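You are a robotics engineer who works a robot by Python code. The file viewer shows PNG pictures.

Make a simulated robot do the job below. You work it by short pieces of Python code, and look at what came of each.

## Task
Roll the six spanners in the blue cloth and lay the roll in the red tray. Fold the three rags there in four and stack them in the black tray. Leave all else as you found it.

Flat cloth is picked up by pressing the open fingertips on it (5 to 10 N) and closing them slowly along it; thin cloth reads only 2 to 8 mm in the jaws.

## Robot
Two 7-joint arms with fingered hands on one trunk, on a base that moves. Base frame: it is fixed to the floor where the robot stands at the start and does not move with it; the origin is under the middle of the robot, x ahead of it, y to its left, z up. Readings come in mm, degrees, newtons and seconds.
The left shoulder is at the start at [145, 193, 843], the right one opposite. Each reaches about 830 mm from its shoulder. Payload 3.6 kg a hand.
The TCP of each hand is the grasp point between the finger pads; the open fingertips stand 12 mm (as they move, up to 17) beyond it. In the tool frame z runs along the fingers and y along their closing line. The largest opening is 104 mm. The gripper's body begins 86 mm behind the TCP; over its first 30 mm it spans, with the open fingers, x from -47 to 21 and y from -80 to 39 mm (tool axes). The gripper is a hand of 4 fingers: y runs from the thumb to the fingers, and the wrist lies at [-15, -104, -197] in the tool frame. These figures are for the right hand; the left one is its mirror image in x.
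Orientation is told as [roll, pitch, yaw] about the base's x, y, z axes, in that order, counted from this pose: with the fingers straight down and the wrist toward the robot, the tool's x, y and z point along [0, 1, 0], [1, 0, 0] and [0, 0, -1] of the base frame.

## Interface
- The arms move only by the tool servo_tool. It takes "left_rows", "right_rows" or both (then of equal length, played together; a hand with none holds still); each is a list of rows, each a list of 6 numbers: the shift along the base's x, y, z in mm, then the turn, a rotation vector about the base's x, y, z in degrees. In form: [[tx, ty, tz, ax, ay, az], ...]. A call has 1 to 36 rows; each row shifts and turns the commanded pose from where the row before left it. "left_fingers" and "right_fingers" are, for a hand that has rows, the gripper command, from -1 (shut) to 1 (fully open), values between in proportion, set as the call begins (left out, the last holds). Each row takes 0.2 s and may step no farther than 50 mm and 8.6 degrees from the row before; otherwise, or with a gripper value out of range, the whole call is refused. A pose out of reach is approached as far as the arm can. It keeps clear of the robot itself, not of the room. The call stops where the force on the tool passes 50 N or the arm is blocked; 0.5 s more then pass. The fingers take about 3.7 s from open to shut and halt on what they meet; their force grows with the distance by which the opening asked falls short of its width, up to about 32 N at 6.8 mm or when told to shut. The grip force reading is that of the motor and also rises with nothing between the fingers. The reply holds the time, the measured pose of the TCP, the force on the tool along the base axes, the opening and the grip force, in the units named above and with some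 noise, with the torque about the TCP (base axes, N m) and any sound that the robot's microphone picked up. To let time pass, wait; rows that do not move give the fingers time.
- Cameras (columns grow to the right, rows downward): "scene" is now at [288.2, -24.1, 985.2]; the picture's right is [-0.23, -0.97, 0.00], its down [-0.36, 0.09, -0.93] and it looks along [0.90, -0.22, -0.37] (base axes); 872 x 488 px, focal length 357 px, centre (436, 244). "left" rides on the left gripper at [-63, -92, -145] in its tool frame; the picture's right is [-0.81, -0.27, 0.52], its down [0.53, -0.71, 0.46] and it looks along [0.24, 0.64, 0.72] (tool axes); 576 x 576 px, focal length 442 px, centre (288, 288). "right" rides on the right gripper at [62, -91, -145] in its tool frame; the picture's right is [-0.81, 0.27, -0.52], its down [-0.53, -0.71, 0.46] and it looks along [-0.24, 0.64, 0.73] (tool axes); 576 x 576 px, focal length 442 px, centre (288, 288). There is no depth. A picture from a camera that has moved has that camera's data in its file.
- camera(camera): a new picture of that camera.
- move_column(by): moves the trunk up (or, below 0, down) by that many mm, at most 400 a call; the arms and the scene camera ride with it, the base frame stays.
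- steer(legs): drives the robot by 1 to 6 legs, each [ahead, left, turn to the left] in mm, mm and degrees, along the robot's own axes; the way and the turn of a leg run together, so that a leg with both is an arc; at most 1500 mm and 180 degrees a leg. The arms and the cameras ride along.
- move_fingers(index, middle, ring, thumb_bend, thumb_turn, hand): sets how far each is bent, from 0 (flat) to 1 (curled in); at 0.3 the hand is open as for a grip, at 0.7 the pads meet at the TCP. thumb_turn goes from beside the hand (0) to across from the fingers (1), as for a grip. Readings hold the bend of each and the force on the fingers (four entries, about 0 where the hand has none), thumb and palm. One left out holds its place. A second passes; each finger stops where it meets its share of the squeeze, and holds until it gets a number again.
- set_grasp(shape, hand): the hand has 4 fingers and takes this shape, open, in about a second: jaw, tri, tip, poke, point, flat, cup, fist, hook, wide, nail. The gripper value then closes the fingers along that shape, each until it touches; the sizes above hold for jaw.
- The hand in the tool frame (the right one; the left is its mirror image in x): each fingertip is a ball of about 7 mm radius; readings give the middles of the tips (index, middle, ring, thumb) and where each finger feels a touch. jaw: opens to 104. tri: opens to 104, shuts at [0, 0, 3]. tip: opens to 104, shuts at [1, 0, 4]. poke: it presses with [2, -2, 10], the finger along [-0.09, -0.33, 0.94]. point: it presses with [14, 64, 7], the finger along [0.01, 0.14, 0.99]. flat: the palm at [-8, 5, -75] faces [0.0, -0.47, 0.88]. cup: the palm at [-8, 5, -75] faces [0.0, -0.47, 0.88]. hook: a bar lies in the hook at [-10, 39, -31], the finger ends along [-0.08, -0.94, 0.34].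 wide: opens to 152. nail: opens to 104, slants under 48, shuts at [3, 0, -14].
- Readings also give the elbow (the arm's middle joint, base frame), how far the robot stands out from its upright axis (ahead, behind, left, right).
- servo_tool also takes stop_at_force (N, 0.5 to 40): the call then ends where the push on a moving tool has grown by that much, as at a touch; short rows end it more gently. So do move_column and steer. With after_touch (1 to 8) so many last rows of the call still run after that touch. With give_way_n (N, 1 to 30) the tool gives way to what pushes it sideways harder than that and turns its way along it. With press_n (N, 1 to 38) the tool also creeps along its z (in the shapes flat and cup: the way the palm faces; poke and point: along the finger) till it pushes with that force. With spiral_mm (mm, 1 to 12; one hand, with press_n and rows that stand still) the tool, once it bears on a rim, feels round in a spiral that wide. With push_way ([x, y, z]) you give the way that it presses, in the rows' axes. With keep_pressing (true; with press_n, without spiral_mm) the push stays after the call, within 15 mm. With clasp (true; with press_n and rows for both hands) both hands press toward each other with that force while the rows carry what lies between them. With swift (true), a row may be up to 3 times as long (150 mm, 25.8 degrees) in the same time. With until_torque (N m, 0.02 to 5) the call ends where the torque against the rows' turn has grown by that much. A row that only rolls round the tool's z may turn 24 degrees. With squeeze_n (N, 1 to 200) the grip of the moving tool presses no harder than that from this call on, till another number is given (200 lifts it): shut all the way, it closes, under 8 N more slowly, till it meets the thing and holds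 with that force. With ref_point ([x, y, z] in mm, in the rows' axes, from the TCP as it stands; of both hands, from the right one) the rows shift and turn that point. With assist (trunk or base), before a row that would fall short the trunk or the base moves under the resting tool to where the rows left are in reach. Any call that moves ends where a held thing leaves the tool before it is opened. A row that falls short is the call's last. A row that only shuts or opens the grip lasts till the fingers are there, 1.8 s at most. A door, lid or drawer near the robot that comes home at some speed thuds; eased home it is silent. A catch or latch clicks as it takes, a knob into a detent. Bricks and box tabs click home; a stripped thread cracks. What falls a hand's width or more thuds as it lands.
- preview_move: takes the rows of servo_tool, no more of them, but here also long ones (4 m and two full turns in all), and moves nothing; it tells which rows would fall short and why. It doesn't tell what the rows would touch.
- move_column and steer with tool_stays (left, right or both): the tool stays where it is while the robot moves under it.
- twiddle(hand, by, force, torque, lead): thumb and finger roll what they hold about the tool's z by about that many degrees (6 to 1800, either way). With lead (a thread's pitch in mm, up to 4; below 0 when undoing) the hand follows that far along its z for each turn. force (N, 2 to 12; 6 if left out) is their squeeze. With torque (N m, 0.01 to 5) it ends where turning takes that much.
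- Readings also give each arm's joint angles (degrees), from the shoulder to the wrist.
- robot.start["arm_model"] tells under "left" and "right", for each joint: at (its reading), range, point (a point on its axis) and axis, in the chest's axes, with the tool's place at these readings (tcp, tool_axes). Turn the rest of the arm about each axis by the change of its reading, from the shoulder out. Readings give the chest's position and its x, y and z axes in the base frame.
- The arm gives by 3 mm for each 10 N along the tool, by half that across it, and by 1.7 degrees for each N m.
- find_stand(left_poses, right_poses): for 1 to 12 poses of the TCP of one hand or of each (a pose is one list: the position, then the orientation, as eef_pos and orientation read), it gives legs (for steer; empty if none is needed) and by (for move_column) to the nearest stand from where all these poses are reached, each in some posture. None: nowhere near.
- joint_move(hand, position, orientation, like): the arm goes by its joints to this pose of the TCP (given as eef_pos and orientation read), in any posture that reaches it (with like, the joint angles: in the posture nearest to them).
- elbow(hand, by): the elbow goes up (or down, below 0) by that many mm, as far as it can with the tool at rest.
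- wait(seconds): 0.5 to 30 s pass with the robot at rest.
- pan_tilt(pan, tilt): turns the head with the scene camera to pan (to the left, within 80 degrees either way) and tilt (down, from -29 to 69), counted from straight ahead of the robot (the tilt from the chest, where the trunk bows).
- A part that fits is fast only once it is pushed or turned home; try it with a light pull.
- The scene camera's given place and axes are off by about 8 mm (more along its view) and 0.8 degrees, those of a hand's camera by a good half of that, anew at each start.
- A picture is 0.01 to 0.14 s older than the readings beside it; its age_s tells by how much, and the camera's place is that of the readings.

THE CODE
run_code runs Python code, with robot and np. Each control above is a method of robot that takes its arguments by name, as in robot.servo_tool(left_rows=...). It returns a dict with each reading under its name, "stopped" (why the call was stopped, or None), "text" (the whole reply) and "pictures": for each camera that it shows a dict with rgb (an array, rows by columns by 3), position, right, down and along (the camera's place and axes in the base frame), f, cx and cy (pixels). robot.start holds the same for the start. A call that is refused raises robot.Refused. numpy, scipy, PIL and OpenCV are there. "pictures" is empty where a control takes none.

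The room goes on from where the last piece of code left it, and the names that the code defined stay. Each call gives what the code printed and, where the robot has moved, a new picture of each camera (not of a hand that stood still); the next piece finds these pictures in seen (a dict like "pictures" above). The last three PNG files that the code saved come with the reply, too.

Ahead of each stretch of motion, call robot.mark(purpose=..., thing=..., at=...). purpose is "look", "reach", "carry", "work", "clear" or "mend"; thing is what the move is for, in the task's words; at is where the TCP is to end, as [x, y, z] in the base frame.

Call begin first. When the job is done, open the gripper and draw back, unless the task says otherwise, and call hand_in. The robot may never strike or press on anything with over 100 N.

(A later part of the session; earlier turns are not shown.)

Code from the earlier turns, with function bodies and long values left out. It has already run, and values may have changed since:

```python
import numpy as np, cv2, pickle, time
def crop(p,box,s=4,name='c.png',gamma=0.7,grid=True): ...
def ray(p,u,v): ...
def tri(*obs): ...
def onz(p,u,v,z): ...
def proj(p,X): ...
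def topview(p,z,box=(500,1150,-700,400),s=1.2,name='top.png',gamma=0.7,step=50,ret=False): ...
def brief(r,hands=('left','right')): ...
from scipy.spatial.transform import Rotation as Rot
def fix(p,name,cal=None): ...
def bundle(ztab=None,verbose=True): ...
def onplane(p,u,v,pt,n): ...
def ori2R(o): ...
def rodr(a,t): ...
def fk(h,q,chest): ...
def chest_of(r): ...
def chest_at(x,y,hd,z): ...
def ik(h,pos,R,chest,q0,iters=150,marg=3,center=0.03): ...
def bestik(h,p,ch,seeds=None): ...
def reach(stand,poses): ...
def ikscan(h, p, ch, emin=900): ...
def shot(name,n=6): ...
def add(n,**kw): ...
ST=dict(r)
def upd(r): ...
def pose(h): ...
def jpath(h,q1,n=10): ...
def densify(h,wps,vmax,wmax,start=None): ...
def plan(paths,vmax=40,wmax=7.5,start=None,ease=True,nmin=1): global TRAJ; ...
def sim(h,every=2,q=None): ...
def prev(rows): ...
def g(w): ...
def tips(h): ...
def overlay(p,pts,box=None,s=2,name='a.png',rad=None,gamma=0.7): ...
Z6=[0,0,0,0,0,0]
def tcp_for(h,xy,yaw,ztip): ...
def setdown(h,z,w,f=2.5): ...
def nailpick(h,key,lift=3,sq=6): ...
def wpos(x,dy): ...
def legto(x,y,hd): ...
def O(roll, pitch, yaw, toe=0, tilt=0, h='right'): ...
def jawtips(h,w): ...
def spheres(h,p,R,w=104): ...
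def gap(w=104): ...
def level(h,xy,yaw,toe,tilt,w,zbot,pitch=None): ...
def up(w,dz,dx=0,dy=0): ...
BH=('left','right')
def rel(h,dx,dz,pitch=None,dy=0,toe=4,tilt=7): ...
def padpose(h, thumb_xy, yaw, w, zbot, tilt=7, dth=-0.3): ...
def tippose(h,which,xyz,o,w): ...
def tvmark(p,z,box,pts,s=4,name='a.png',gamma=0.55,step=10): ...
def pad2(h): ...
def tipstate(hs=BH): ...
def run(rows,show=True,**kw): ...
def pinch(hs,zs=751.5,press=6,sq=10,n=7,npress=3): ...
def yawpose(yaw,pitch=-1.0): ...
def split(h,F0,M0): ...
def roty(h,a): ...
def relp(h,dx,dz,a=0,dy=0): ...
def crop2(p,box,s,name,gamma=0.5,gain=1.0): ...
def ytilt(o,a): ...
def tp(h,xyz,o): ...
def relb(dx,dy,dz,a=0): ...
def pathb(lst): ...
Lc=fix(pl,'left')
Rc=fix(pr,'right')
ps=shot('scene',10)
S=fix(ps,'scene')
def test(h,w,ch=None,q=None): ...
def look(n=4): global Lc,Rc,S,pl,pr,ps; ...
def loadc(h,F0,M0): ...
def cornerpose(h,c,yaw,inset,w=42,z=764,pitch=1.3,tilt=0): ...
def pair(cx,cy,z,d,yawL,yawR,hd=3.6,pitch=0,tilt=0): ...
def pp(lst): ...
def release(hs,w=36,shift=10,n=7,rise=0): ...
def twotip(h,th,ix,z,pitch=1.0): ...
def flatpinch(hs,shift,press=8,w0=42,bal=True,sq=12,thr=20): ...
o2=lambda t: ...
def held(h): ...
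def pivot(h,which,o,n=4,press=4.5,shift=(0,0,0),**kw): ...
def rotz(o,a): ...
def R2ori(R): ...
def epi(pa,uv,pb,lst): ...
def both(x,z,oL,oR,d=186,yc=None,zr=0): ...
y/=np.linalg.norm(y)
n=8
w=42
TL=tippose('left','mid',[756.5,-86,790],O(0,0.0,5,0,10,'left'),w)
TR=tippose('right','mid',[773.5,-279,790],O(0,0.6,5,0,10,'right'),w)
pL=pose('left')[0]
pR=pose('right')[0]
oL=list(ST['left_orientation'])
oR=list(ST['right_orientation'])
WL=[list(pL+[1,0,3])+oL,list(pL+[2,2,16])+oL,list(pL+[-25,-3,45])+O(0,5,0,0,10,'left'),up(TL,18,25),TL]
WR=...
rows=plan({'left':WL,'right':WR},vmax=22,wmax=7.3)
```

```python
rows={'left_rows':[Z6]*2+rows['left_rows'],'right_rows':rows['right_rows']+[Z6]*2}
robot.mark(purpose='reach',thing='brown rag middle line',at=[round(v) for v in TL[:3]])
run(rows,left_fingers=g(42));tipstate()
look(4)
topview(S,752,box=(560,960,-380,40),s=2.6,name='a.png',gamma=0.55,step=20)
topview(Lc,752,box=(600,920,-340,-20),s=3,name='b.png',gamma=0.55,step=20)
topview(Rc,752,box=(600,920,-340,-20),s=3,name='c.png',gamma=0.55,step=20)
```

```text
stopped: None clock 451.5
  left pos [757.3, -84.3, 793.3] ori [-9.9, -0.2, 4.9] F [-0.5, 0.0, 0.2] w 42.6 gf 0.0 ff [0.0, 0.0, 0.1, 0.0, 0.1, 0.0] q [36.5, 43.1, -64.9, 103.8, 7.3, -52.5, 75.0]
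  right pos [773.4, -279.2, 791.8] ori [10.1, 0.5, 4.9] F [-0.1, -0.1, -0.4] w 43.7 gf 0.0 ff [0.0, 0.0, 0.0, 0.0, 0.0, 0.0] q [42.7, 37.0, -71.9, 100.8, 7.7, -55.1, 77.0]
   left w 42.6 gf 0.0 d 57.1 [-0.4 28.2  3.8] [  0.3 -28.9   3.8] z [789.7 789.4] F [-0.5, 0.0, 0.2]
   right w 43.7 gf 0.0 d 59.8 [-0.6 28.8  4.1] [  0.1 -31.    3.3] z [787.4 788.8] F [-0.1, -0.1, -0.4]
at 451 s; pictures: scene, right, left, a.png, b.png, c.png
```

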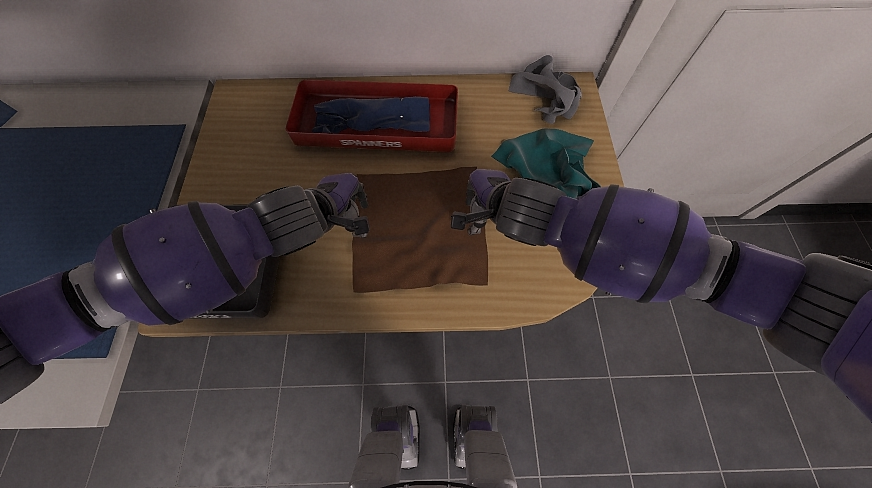

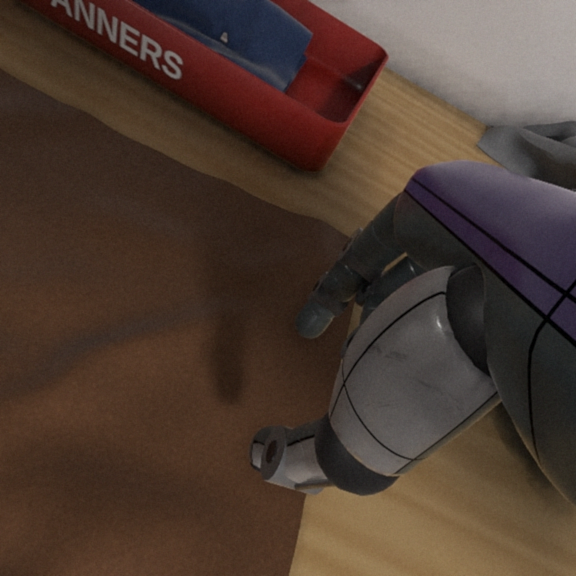

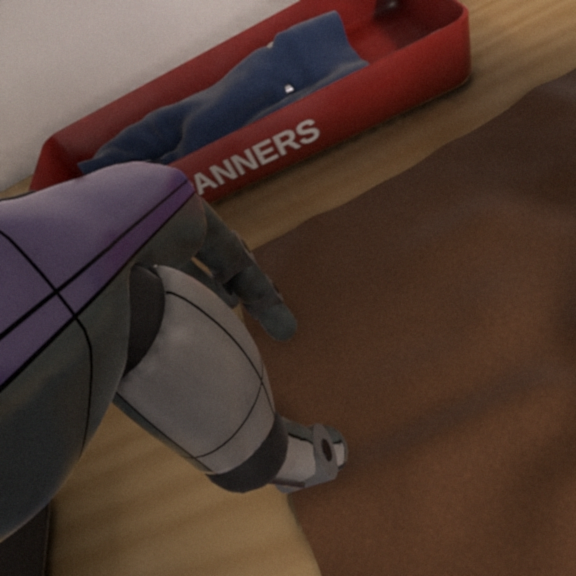

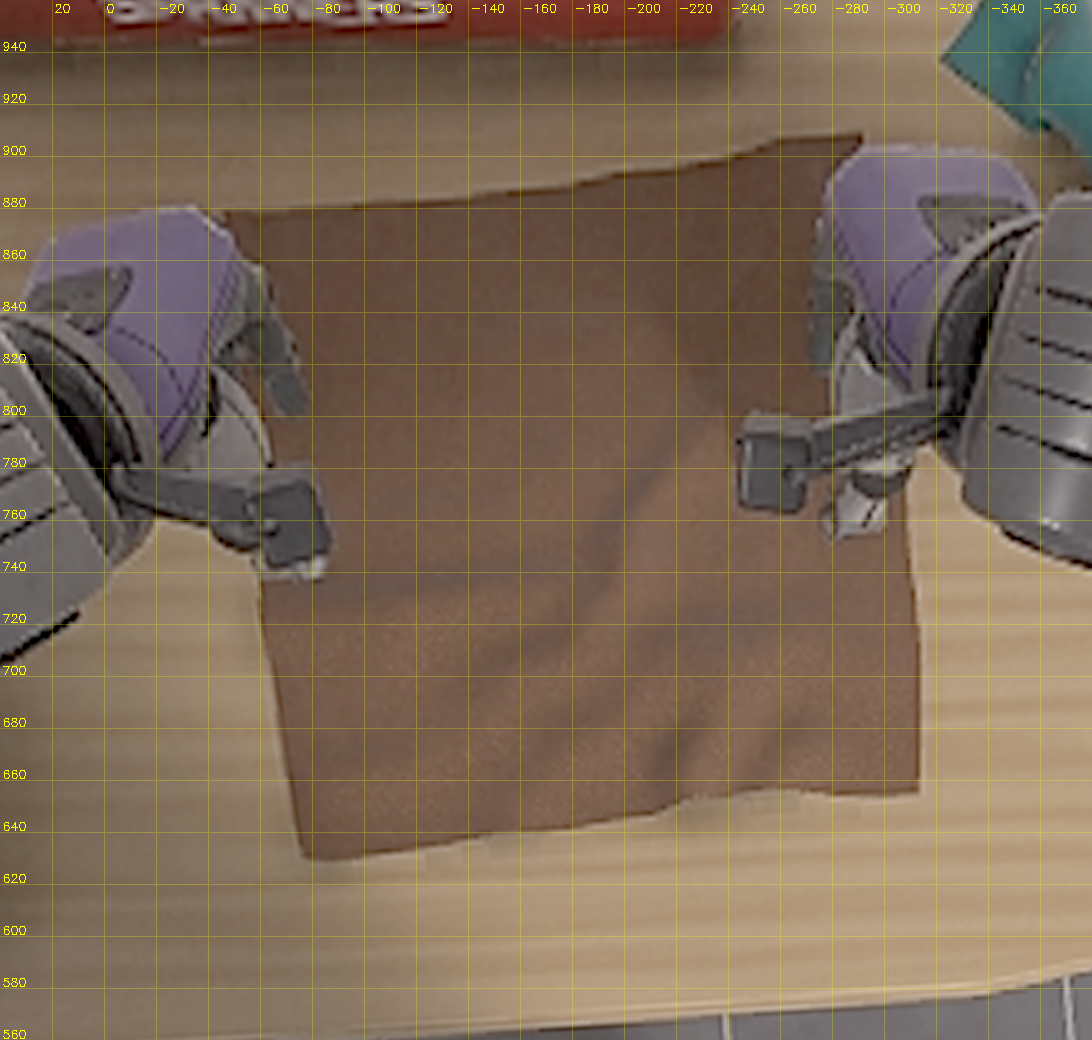

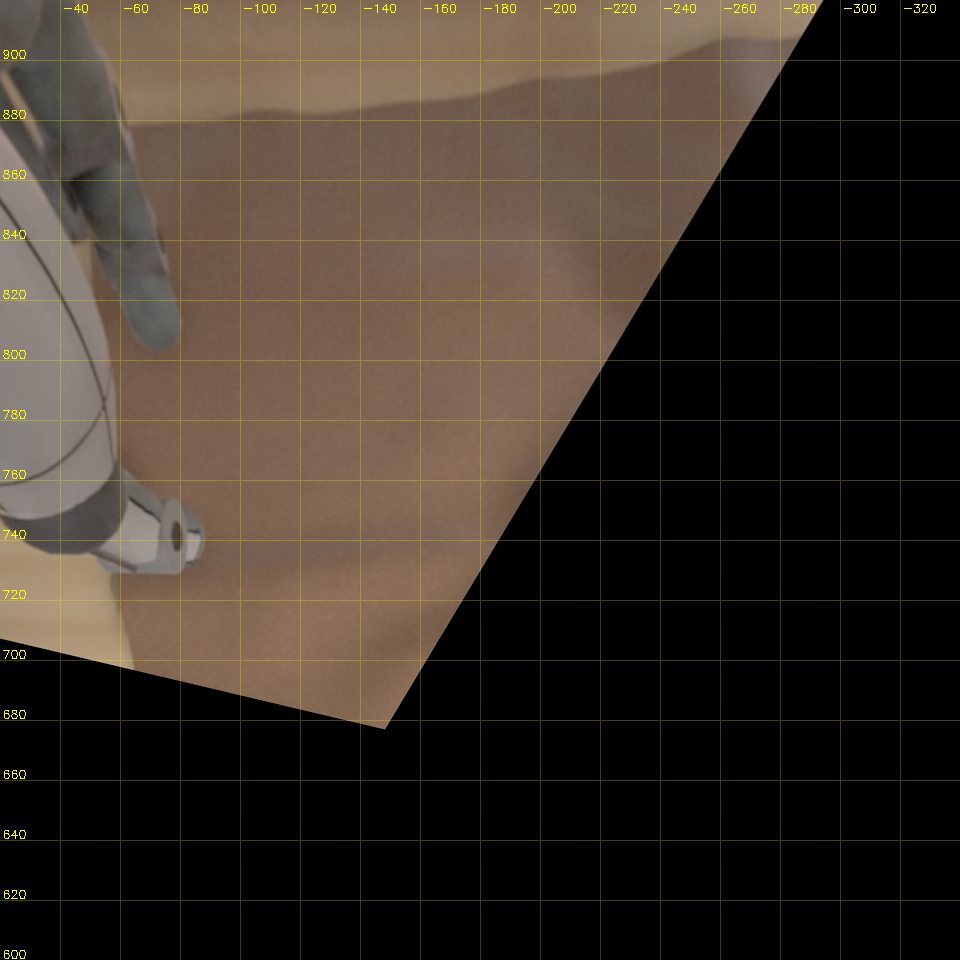

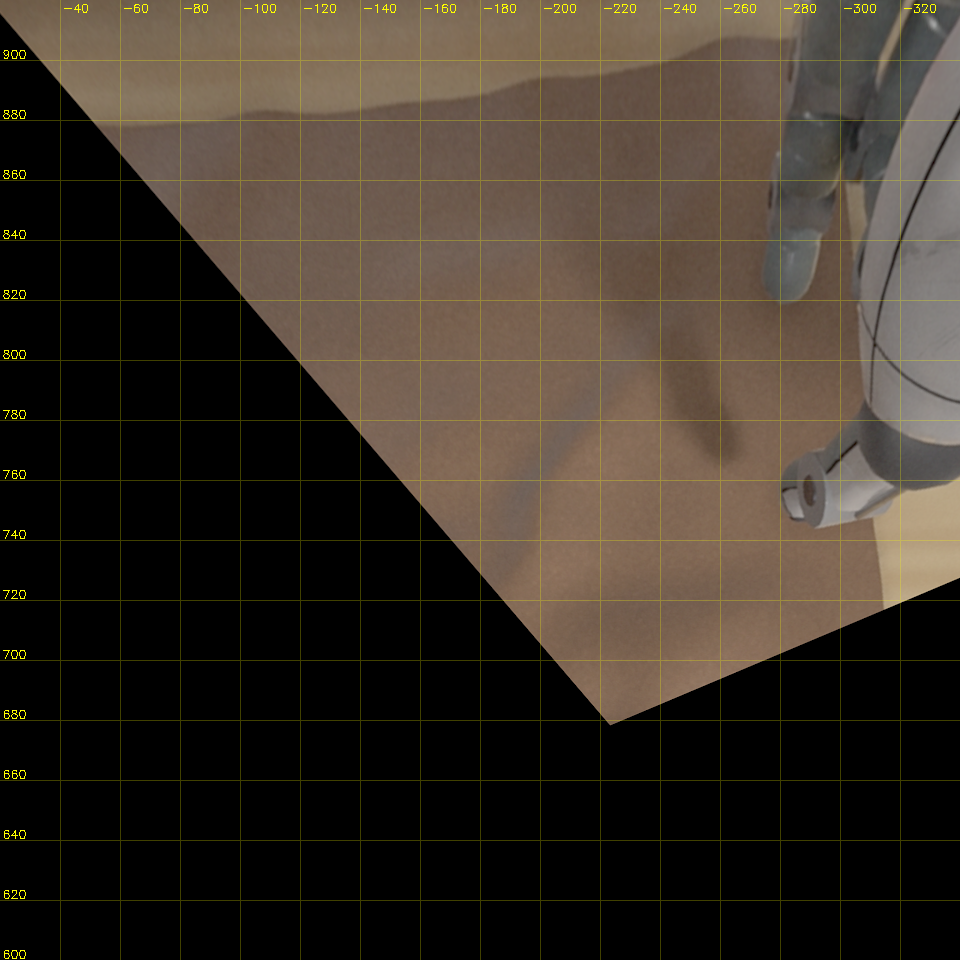

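```python
def midtip(h): return tips(h)[[0,3]].mean(0)
def tomid(h,xyz,o=None):
    p,R=pose(h);o=list(ST[h+'_orientation']) if o is None else o
    t=np.array(ST[h+'_fingertips'])[[0,3]].mean(0)
    return list(np.array(xyz,float)-ori2R(o)@t)+list(o)
TL=tomid('left',[755.5,-86,763],O(0,0.0,6,0,10,'left'));TR=tomid('right',[778.5,-279,763],O(0,0.2,6,0,10,'right'))
rows=plan({'left':[TL],'right':[TR]},vmax=14)
robot.mark(purpose='reach',thing='brown rag middle line',at=[round(v) for v in TL[:3]])
run(rows,show=False);print(tips('left')[[0,3]].round(1),tips('right')[[0,3]].round(1))
robot.mark(purpose='work',thing='brown rag',at=[round(v) for v in TL[:3]])
flatpinch(BH,shift=6,press=8,w0=43)
print(held('left'),held('right'))
look(3)
topview(S,752,box=(560,960,-380,40),s=2.6,name='a.png',gamma=0.55,step=20)
```

```text
[[783.4 -83.9 763.1]
 [726.5 -89.2 762.9]] [[ 808.  -275.9  762.2]
 [ 748.5 -281.7  763.7]]
   load {'left': (-30, 9.5), 'right': (14, 10.0)}
   load {'left': (16, 6.5), 'right': (16, 9.1)}
   left w 42.8 gf 0.1 d 57.0 [-0.4 28.2  3.8] [ -0.6 -28.8   3.1] z [758.3 759.9] F [-0.7, 0.4, 6.6]
   right w 43.7 gf 0.1 d 59.1 [-0.6 28.8  4.1] [  0.2 -30.3   2.4] z [757.8 759.4] F [-0.4, -1.6, 8.8]
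   left w 5.0 gf 0.4 d 15.7 [-2.3  6.8  3.6] [-1.1 -8.9  3.3] z [758.8 759.2] F [-2.0, -0.9, 6.3]
   right w 5.9 gf 0.6 d 17.5 [0.9 6.9 3.7] [ -0.3 -10.5   3.1] z [758.  758.4] F [-1.9, -1.0, 7.3]
   left w 2.7 gf 12.3 d 12.9 [-4.6  6.2  2.1] [-2.5 -6.5  3.2] z [760.6 759.4] F [-1.6, 0.3, 3.8]
   right w 5.2 gf 12.2 d 13.4 [2.1 5.5 2.8] [ 0.1 -7.7  2.8] z [758.7 758.4] F [-0.5, 0.2, 3.5]
True True
at 459 s; pictures: scene, right, left, a.png
```

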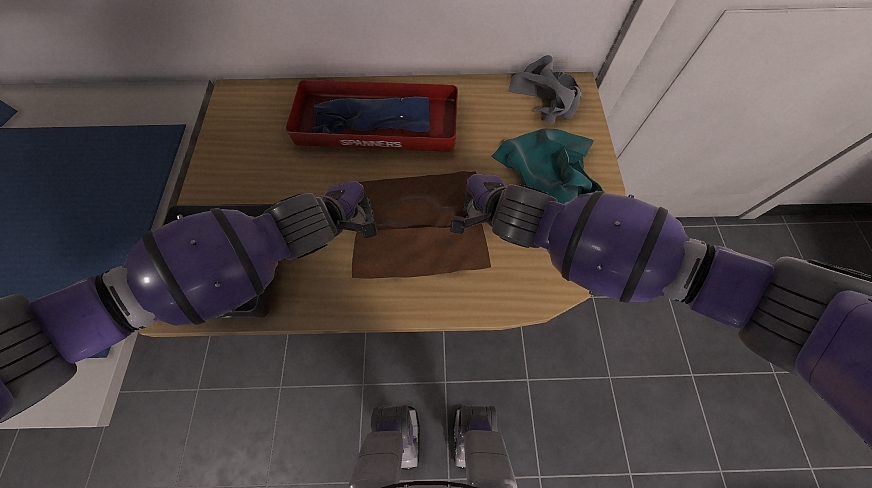

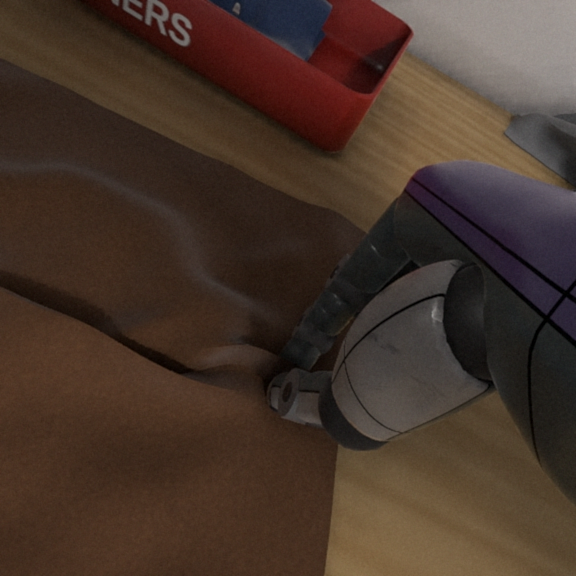

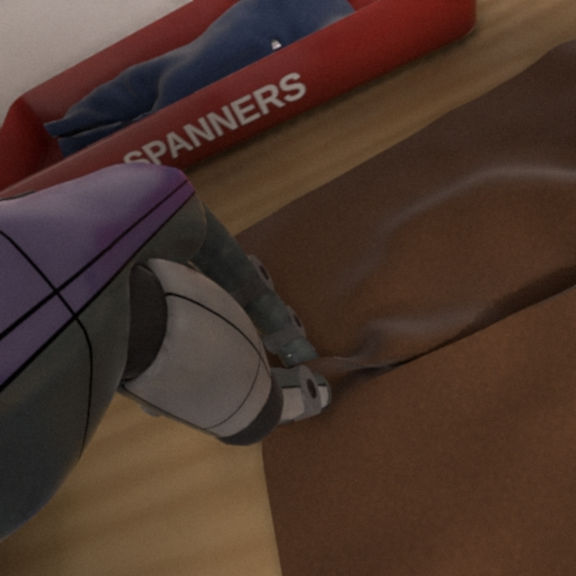

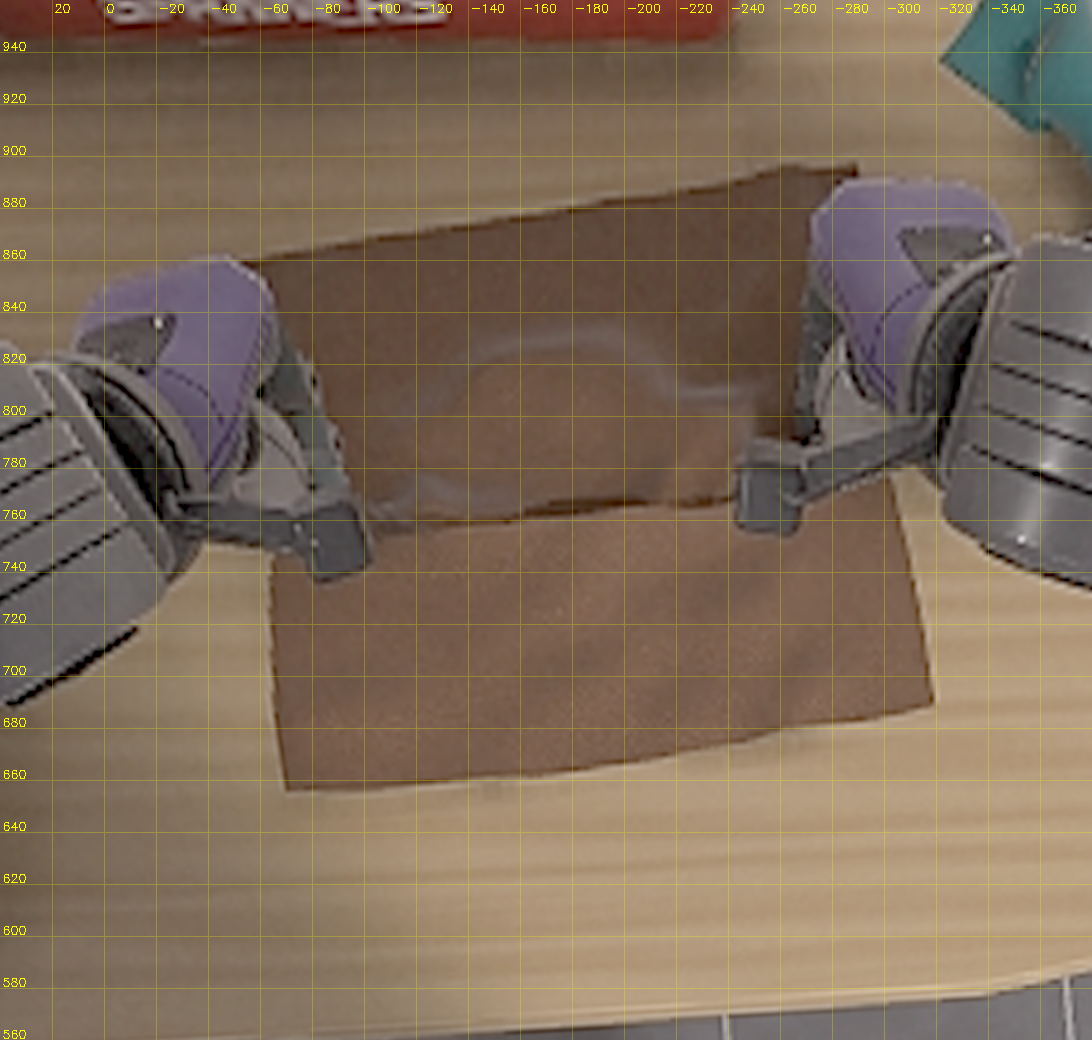

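```python
pL=pose('left')[0];pR=pose('right')[0];D=np.linalg.norm((pL-pR)[:2]);c=(pL+pR)/2;print(pL,pR,D,midtip('left'),midtip('right'))
hd0=np.degrees(np.arctan2(pR[0]-pL[0],pL[1]-pR[1]));print(hd0)
def both2(x,y,z,d,hd,pitch=0,tilt=10):
    v=np.array([-np.sin(np.radians(hd)),np.cos(np.radians(hd))])*d/2
    return {'left':[x+v[0],y+v[1],z]+O(0,pitch,hd-1.5,0,tilt,'left'),'right':[x-v[0],y-v[1],z]+O(0,pitch,hd-1.5,0,tilt,'right')}
W=pp([both2(c[0],c[1],800,D,hd0),both2(c[0]-12,c[1]+6,855,D+1,hd0-1),both2(725,-155,888,D+2,5),both2(690,-135,888,D+2,3.6)])
rows=plan(W,vmax=18)
gap(10)
robot.mark(purpose='work',thing='brown rag',at=[683,-38,888])
run(rows);tipstate()
look(1)
crop2(ps,(290,170,500,320),5,'a.png',gamma=0.55,gain=1.2)
```

```text
[761.7 -86.6 762. ] [ 785.  -276.9  761.1] 191.72109951698062 [761.93373397 -90.55727691 760.01686413] [ 783.74150017 -275.44962341  758.53629449]
6.980452031167983
min gap between hands 78 mm at row 3, end 80
stopped: None clock 461.4
  left pos [684.3, -38.3, 885.9] ori [-9.9, -0.3, 2.1] F [-0.2, 0.0, -0.2] w 2.5 gf 12.1 ff [0.1, 0.0, 0.1, 0.0, 0.0, 0.0] q [31.5, 64.5, -59.8, 130.8, 12.5, -57.0, 76.8]
  right pos [696.7, -232.4, 886.2] ori [9.9, -0.1, 2.3] F [0.5, -0.7, -0.9] w 6.3 gf 5.4 ff [0.0, 0.1, 0.0, 0.0, 0.0, 0.0] q [41.6, 34.5, -72.6, 125.9, 2.9, -83.5, 82.6]
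   left w 2.5 gf 12.1 d 12.9 [-4.6  6.2  2.1] [-2.5 -6.5  3.2] z [884.7 883.1] F [-0.2, 0.0, -0.2]
   right w 6.3 gf 5.4 d 14.8 [1.1 7.1 3. ] [ 0.1 -7.7  2.8] z [883.4 883.4] F [0.5, -0.7, -0.9]
at 462 s; pictures: scene, right, left, a.png
```

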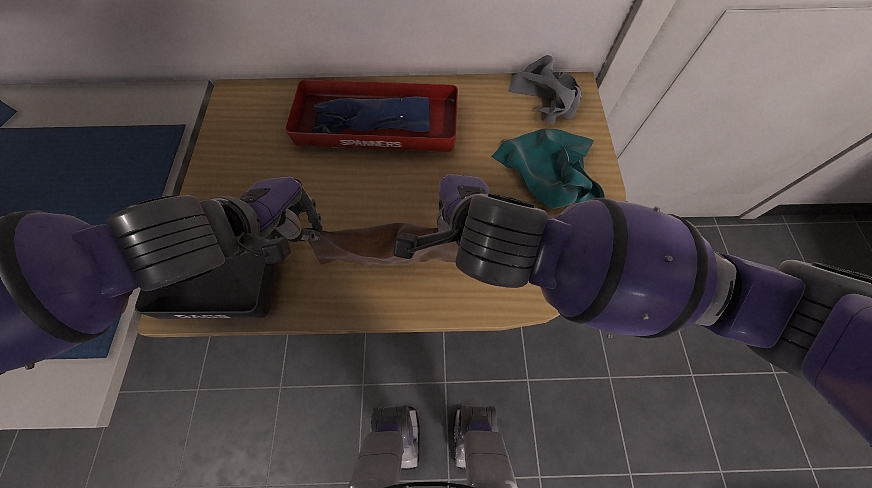

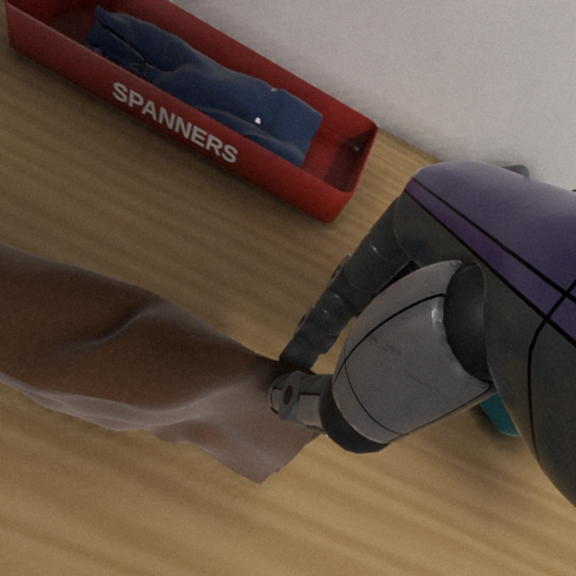

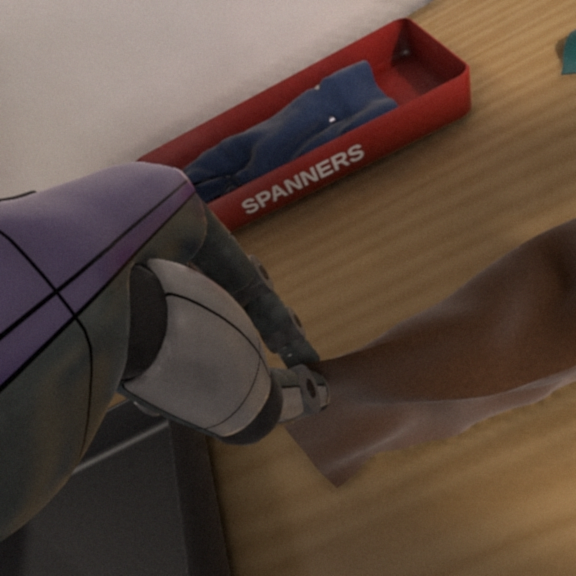

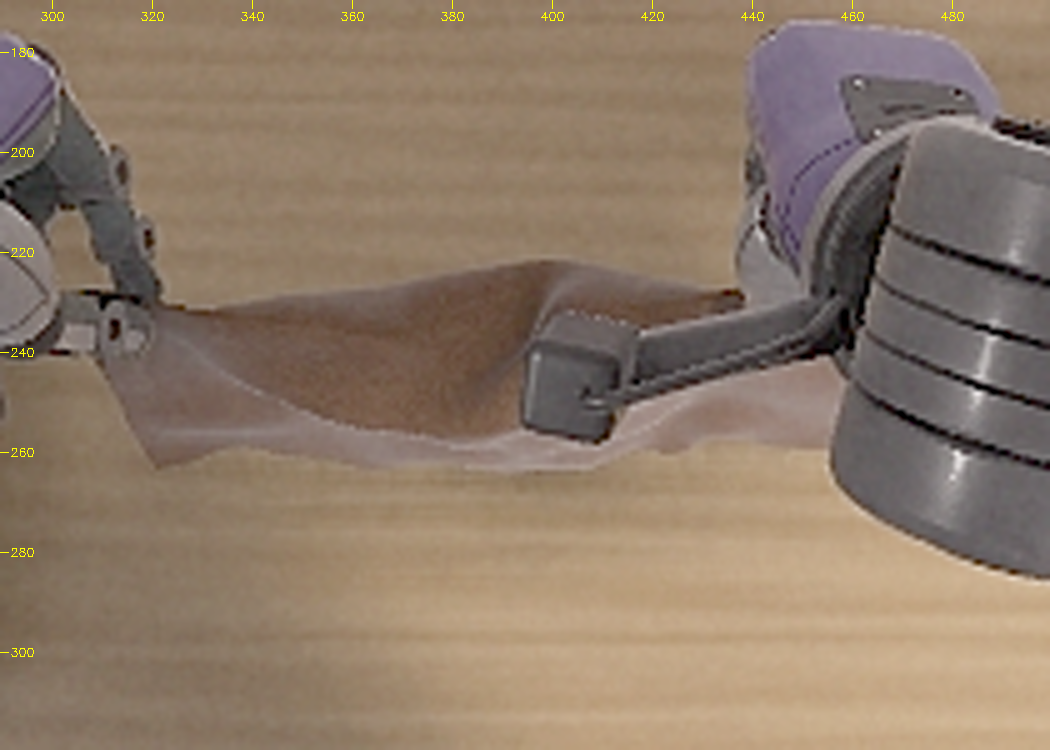

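```python
W=pp([both2(704,-134,864,D+2,3.6),both2(738,-132,828,D+2,3.6,pitch=3),both2(778,-130,790,D+2,3.6,pitch=6),both2(806,-128,768,D+2,3.6,pitch=8)])
rows=plan(W,vmax=16)
gap(10)
robot.mark(purpose='work',thing='brown rag',at=[800,-31,768])
run(rows);tipstate()
look(3)
topview(S,753,box=(600,900,-300,40),s=3.2,name='a.png',gamma=0.55,step=20)
topview(Lc,753,box=(640,860,-280,20),s=3.5,name='b.png',gamma=0.55,step=20)
topview(Rc,753,box=(640,860,-280,20),s=3.5,name='c.png',gamma=0.55,step=20)
```

```text
min gap between hands 80 mm at row 3, end 80
stopped: None clock 464.9
  left pos [799.4, -31.6, 767.9] ori [-10.4, 8.1, 1.8] F [-0.3, -0.3, 0.9] w 2.5 gf 11.3 ff [0.0, 0.1, 0.0, 0.0, 0.0, 0.0] q [46.5, 42.7, -67.1, 85.6, 33.9, -42.6, 54.1]
  right pos [812.1, -224.3, 767.8] ori [10.1, 8.1, 2.2] F [-0.3, -0.5, -0.1] w 6.3 gf 5.2 ff [0.0, 0.1, 0.1, 0.1, 0.0, 0.0] q [48.8, 22.2, -70.8, 81.3, 18.7, -56.5, 70.2]
   left w 2.5 gf 11.3 d 13.5 [-3.4  7.   3. ] [-2.5 -6.5  3.2] z [764.6 766.1] F [-0.3, -0.3, 0.9]
   right w 6.3 gf 5.2 d 14.8 [1.1 7.1 3. ] [ 0.1 -7.7  2.8] z [764.1 766.2] F [-0.3, -0.5, -0.1]
at 465 s; pictures: scene, right, left, a.png, b.png, c.png
```

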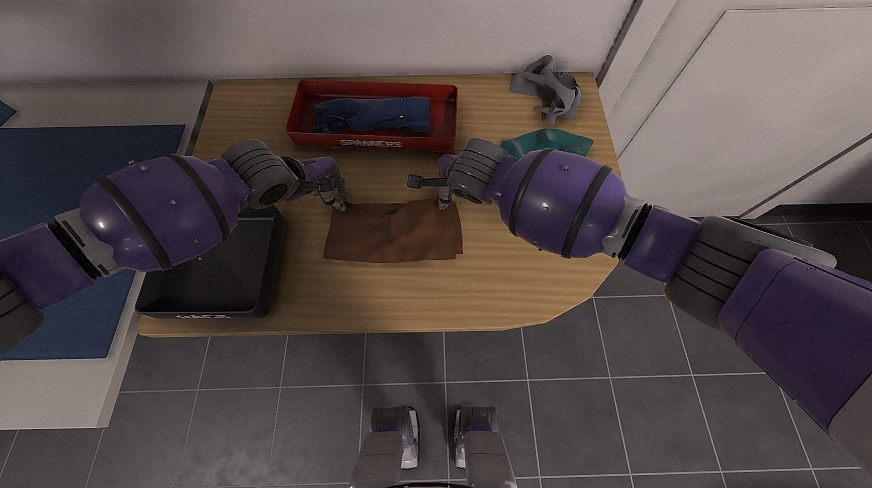

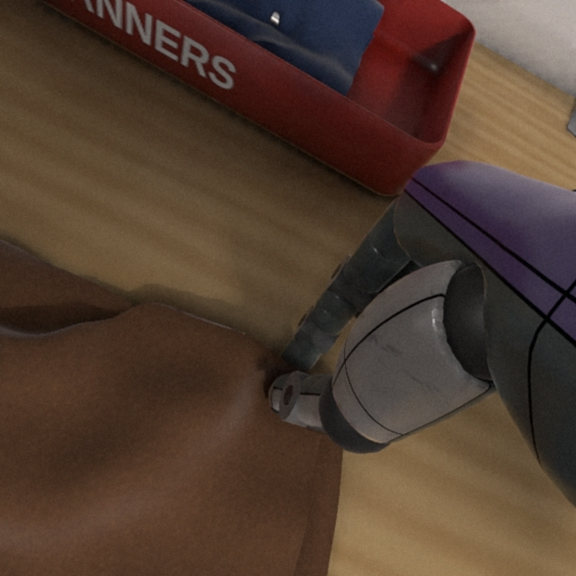

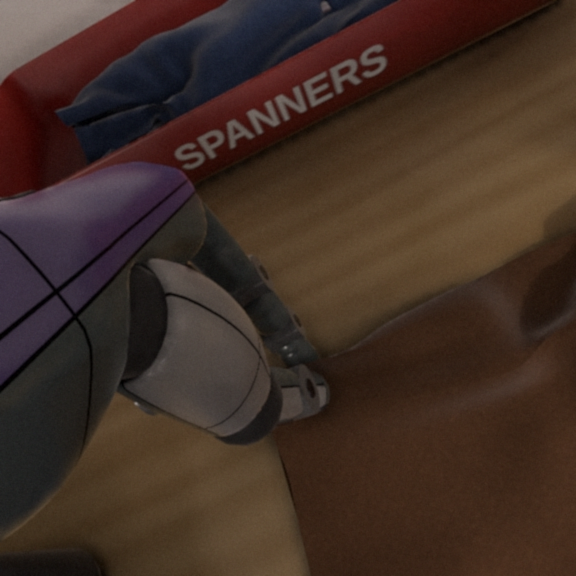

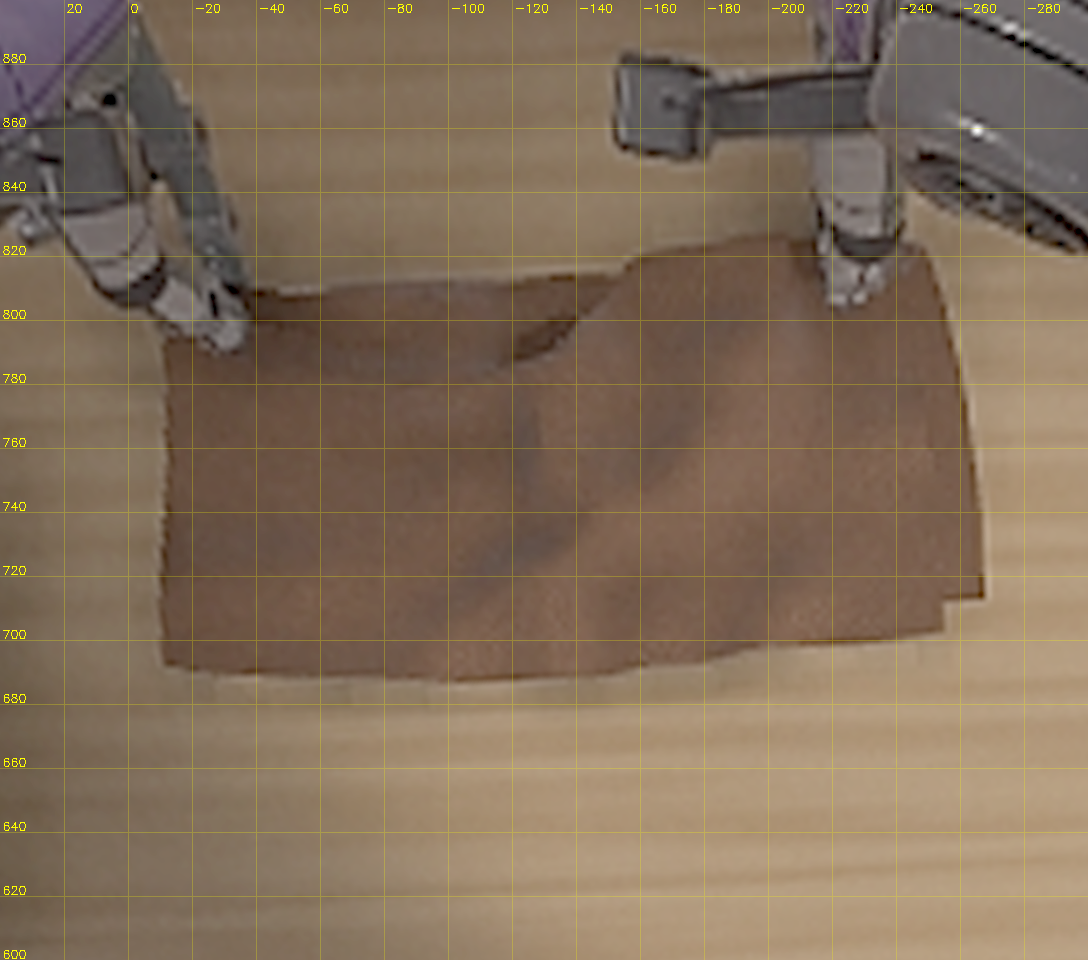

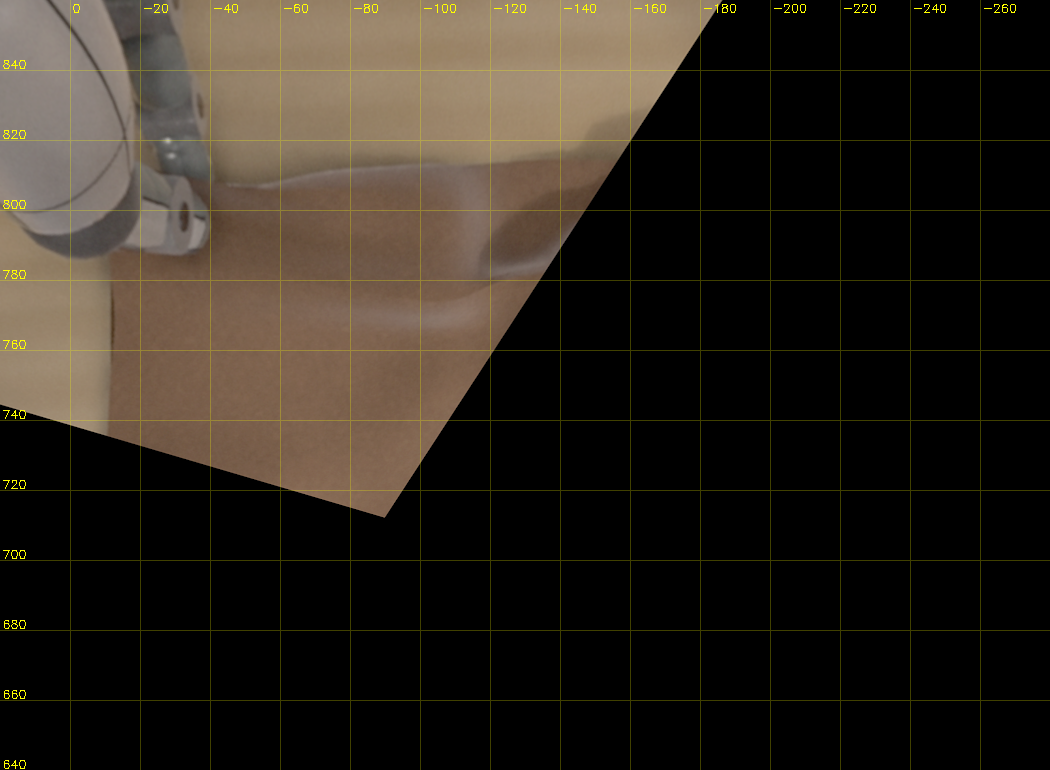

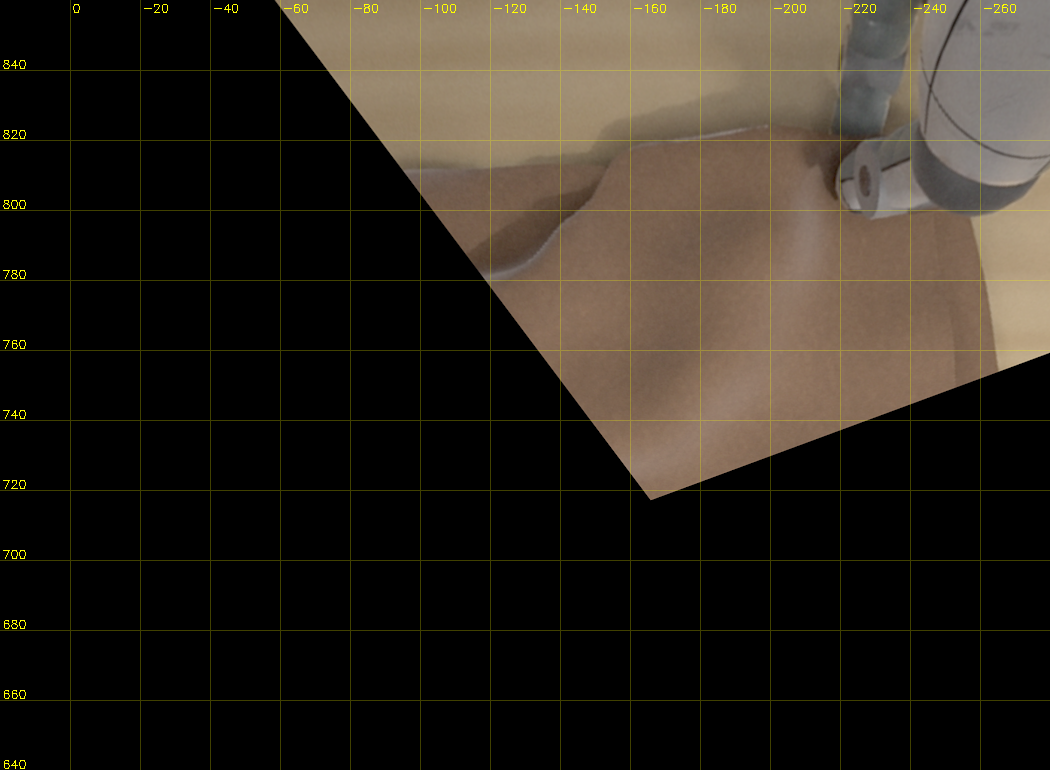

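```python
def face(cx,cy,z,d=84,hd=3.6,pitchL=0,pitchR=0,tl=6):
    # hands facing each other, closing along y; right hand nearer the robot
    u=np.array([np.cos(np.radians(hd)),np.sin(np.radians(hd))])*d/2
    return {'left':[cx+u[0],cy+u[1],z]+O(0,pitchL,hd-90,0,tl,'left'),'right':[cx-u[0],cy-u[1],z]+O(0,pitchR,hd+90,0,-tl,'right')}
def gapat(Wp,w):
    global TRAJ
    TRAJ={h:(np.array([Wp[h][:3]]),Rot.from_matrix([ori2R(Wp[h][3:])])) for h in BH};return gap(w)
for tl in (0,6,10): gapat(face(755,-133,764,tl=tl),44)
c0,Rc0=chest_of(ST)
for dy in (0,60,100):
    ch=(c0+np.array([-0.063*dy,dy,0]),Rc0);print('dy',dy)
    for y,z,pr_ in ((228,885,-10),(175,825,0),(122,770,5)):
        Wp=face(668,y,z,pitchR=pr_,pitchL=-pr_);test('right',Wp['right'],ch)
Wp=face(668,228,885,pitchL=0);test('left',Wp['left'])
Wp=face(755,-133,764);test('left',Wp['left']);test('right',Wp['right'])
```

```text
min gap between hands 20 mm at row 0, end 20
min gap between hands 38 mm at row 0, end 38
min gap between hands 39 mm at row 0, end 39
dy 0
right [626. 225. 885.  -6. -10.  94.] e85.3 [ 56. -21. -83.  56.  44. -34. -13.] el [ 593. -272. 1105.] wr [ 642.    4. 1032.] sh [ 390. -424. 1290.]
right [626. 172. 825.  -6.  -0.  94.] e51.6 [ 56. -21. -91.  54.  43. -36.  -9.] el [ 553. -275. 1068.] wr [6.220e+02 1.000e+00 1.012e+03] sh [ 390. -424. 1290.]
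right [626. 119. 770.  -6.   5.  94.] e39.0 [ 54. -21. -94.  47.  45. -37. -13.] el [ 547. -275. 1063.] wr [624. -13. 968.] sh [ 390. -424. 1290.]
dy 60
right [626. 225. 885.  -6. -10.  94.] e20.8 [ 65. -21. -94.  59.  52. -33.  -5.] el [ 578. -213. 1093.] wr [ 633.   69. 1054.] sh [ 386. -364. 1290.]
right [626. 172. 825.  -6.  -0.  94.] e2.9 [ 58. -21. -90.  55.  47. -42. -13.] el [ 575. -213. 1091.] wr [ 626.   64. 1022.] sh [ 386. -364. 1290.]
right [626. 119. 770.  -6.   5.  94.] e0.0 [ 50. -17. -85.  55.  41. -46. -19.] el [ 556. -236. 1060.] wr [626.  32. 976.] sh [ 386. -364. 1290.]
dy 100
right [626. 225. 885.  -6. -10.  94.] e0.0 [ 60. -16. -86.  68.  46. -41.  -9.] el [ 590. -197. 1091.] wr [ 629.   88. 1062.] sh [ 384. -324. 1290.]
right [626. 172. 825.  -6.  -0.  94.] e0.0 [ 55. -13. -86.  67.  43. -48. -13.] el [ 577. -213. 1069.] wr [ 627.   68. 1023.] sh [ 384. -324. 1290.]
right [626. 119. 770.  -6.   5.  94.] e0.0 [ 50.  -8. -86.  67.  40. -48. -16.] el [ 564. -241. 1047.] wr [626.  32. 976.] sh [ 384. -324. 1290.]
left [710. 231. 885.  -6.   0. -86.] e0.0 [  57.   59.  -53.   49.  110.  -89. -108.] el [ 489.  224. 1172.] wr [ 739.  337. 1080.] sh [ 366.  -39. 1290.]
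left [ 797. -130.  764.   -6.    0.  -86.] e0.0 [ 56.  21. -63.  51.  92. -62. -79.] el [ 577.   60. 1080.] wr [826. -24. 959.] sh [ 366.  -39. 1290.]
right [ 713. -136.  764.   -6.   -0.   94.] e0.0 [ 57.  19. -87.  80.  63. -36. -34.] el [ 606. -485. 1071.] wr [ 714. -240.  962.] sh [ 390. -424. 1290.]
at 465 s; pictures: none, as the robot has not moved
```

```python
def face(cx,cy,z,d=84,hd=3.6,pitchL=0,pitchR=0.4,tlL=3,tlR=-8):
    u=np.array([np.cos(np.radians(hd)),np.sin(np.radians(hd))])*d/2
    return {'left':[cx+u[0],cy+u[1],z]+O(0,pitchL,hd-90,0,tlL,'left'),'right':[cx-u[0],cy-u[1],z]+O(0,pitchR,hd+90,0,tlR,'right')}
pL=pose('left')[0];pR=pose('right')[0];oL=list(ST['left_orientation']);oR=list(ST['right_orientation'])
r0={h+'_rows':[[4.0,0.2,0.6,0,0,0]]*4 for h in BH}
F=face(754,-135,812,d=80)
st={'left':(pL+[16,0.8,2.4],oL),'right':(pR+[16,0.8,2.4],oR)}
```

```text
at 465 s; pictures: none, as the robot has not moved
```

```python
F=face(757,-135,806,d=80)
st={'left':(pL+[16,0.8,2.4],ori2R(oL)),'right':(pR+[16,0.8,2.4],ori2R(oR))}
WL=[list(pL+[19,1,26])+oL,[816,-48,815]+O(0,4,-22,0,8,'left'),[808,-85,818]+O(0,1,-60,0,5,'left'),F['left']]
WR=[list(pR+[19,1,26])+oR,[800,-222,815]+O(0,4,26,0,4),[750,-190,818]+O(0,1,66,0,-4),F['right']]
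r1=plan({'left':WL,'right':WR},vmax=24,wmax=7.3,start=st)
gap(44)
rows={k:r0[k]+r1[k] for k in r0};prev(rows)
robot.mark(purpose='reach',thing='brown rag middle line',at=[round(v) for v in F['left'][:3]])
run(rows,left_fingers=g(42),right_fingers=g(42));tipstate()
look(4)
topview(S,753,box=(600,900,-300,40),s=3.2,name='a.png',gamma=0.55,step=20)
topview(Lc,753,box=(640,860,-280,20),s=3.5,name='b.png',gamma=0.55,step=20)
topview(Rc,753,box=(640,860,-280,20),s=3.5,name='c.png',gamma=0.55,step=20)
```

```text
min gap between hands 23 mm at row 11, end 34
preview: 18 rows: every row is in reach
left fingertips at the last pose, as now bent (base frame): [[793.0, -139.0, 802.0], [808.0, -128.0, 864.0], [825.0, -126.0, 870.0], [794.0, -125.0, 803.0]]
right fingertips at the last pose, as now bent (base frame): [[716.0, -131.0, 802.0], [718.0, -139.0, 864.0], [733.0, -140.0, 873.0], [718.0, -146.0, 804.0]]
stopped: None clock 469.0
  left pos [797.0, -132.2, 806.4] ori [-2.5, 0.0, -86.1] F [-0.6, 0.1, 0.2] w 41.8 gf 0.1 ff [0.0, 0.0, 0.0, 0.0, 0.0, 0.1] q [62.9, 29.9, -76.5, 67.3, 98.4, -53.3, -69.0]
  right pos [716.9, -137.0, 805.3] ori [-8.4, 0.2, 93.8] F [0.0, -0.2, -0.3] w 40.1 gf 0.0 ff [0.1, 0.0, 0.0, 0.1, 0.0, 0.0] q [73.9, 20.8, -106.8, 89.6, 59.8, -27.5, -13.0]
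   left w 41.8 gf 0.1 d 56.5 [ 0.6 27.2  4.5] [  0.  -29.3   2.9] z [801.9 803.5] F [-0.6, 0.1, 0.2]
   right w 40.1 gf 0.0 d 58.0 [-0.3 28.6  4.9] [  0.2 -29.4   3. ] z [800.4 802.4] F [0.0, -0.2, -0.3]
at 469 s; pictures: scene, right, left, a.png, b.png, c.png
```

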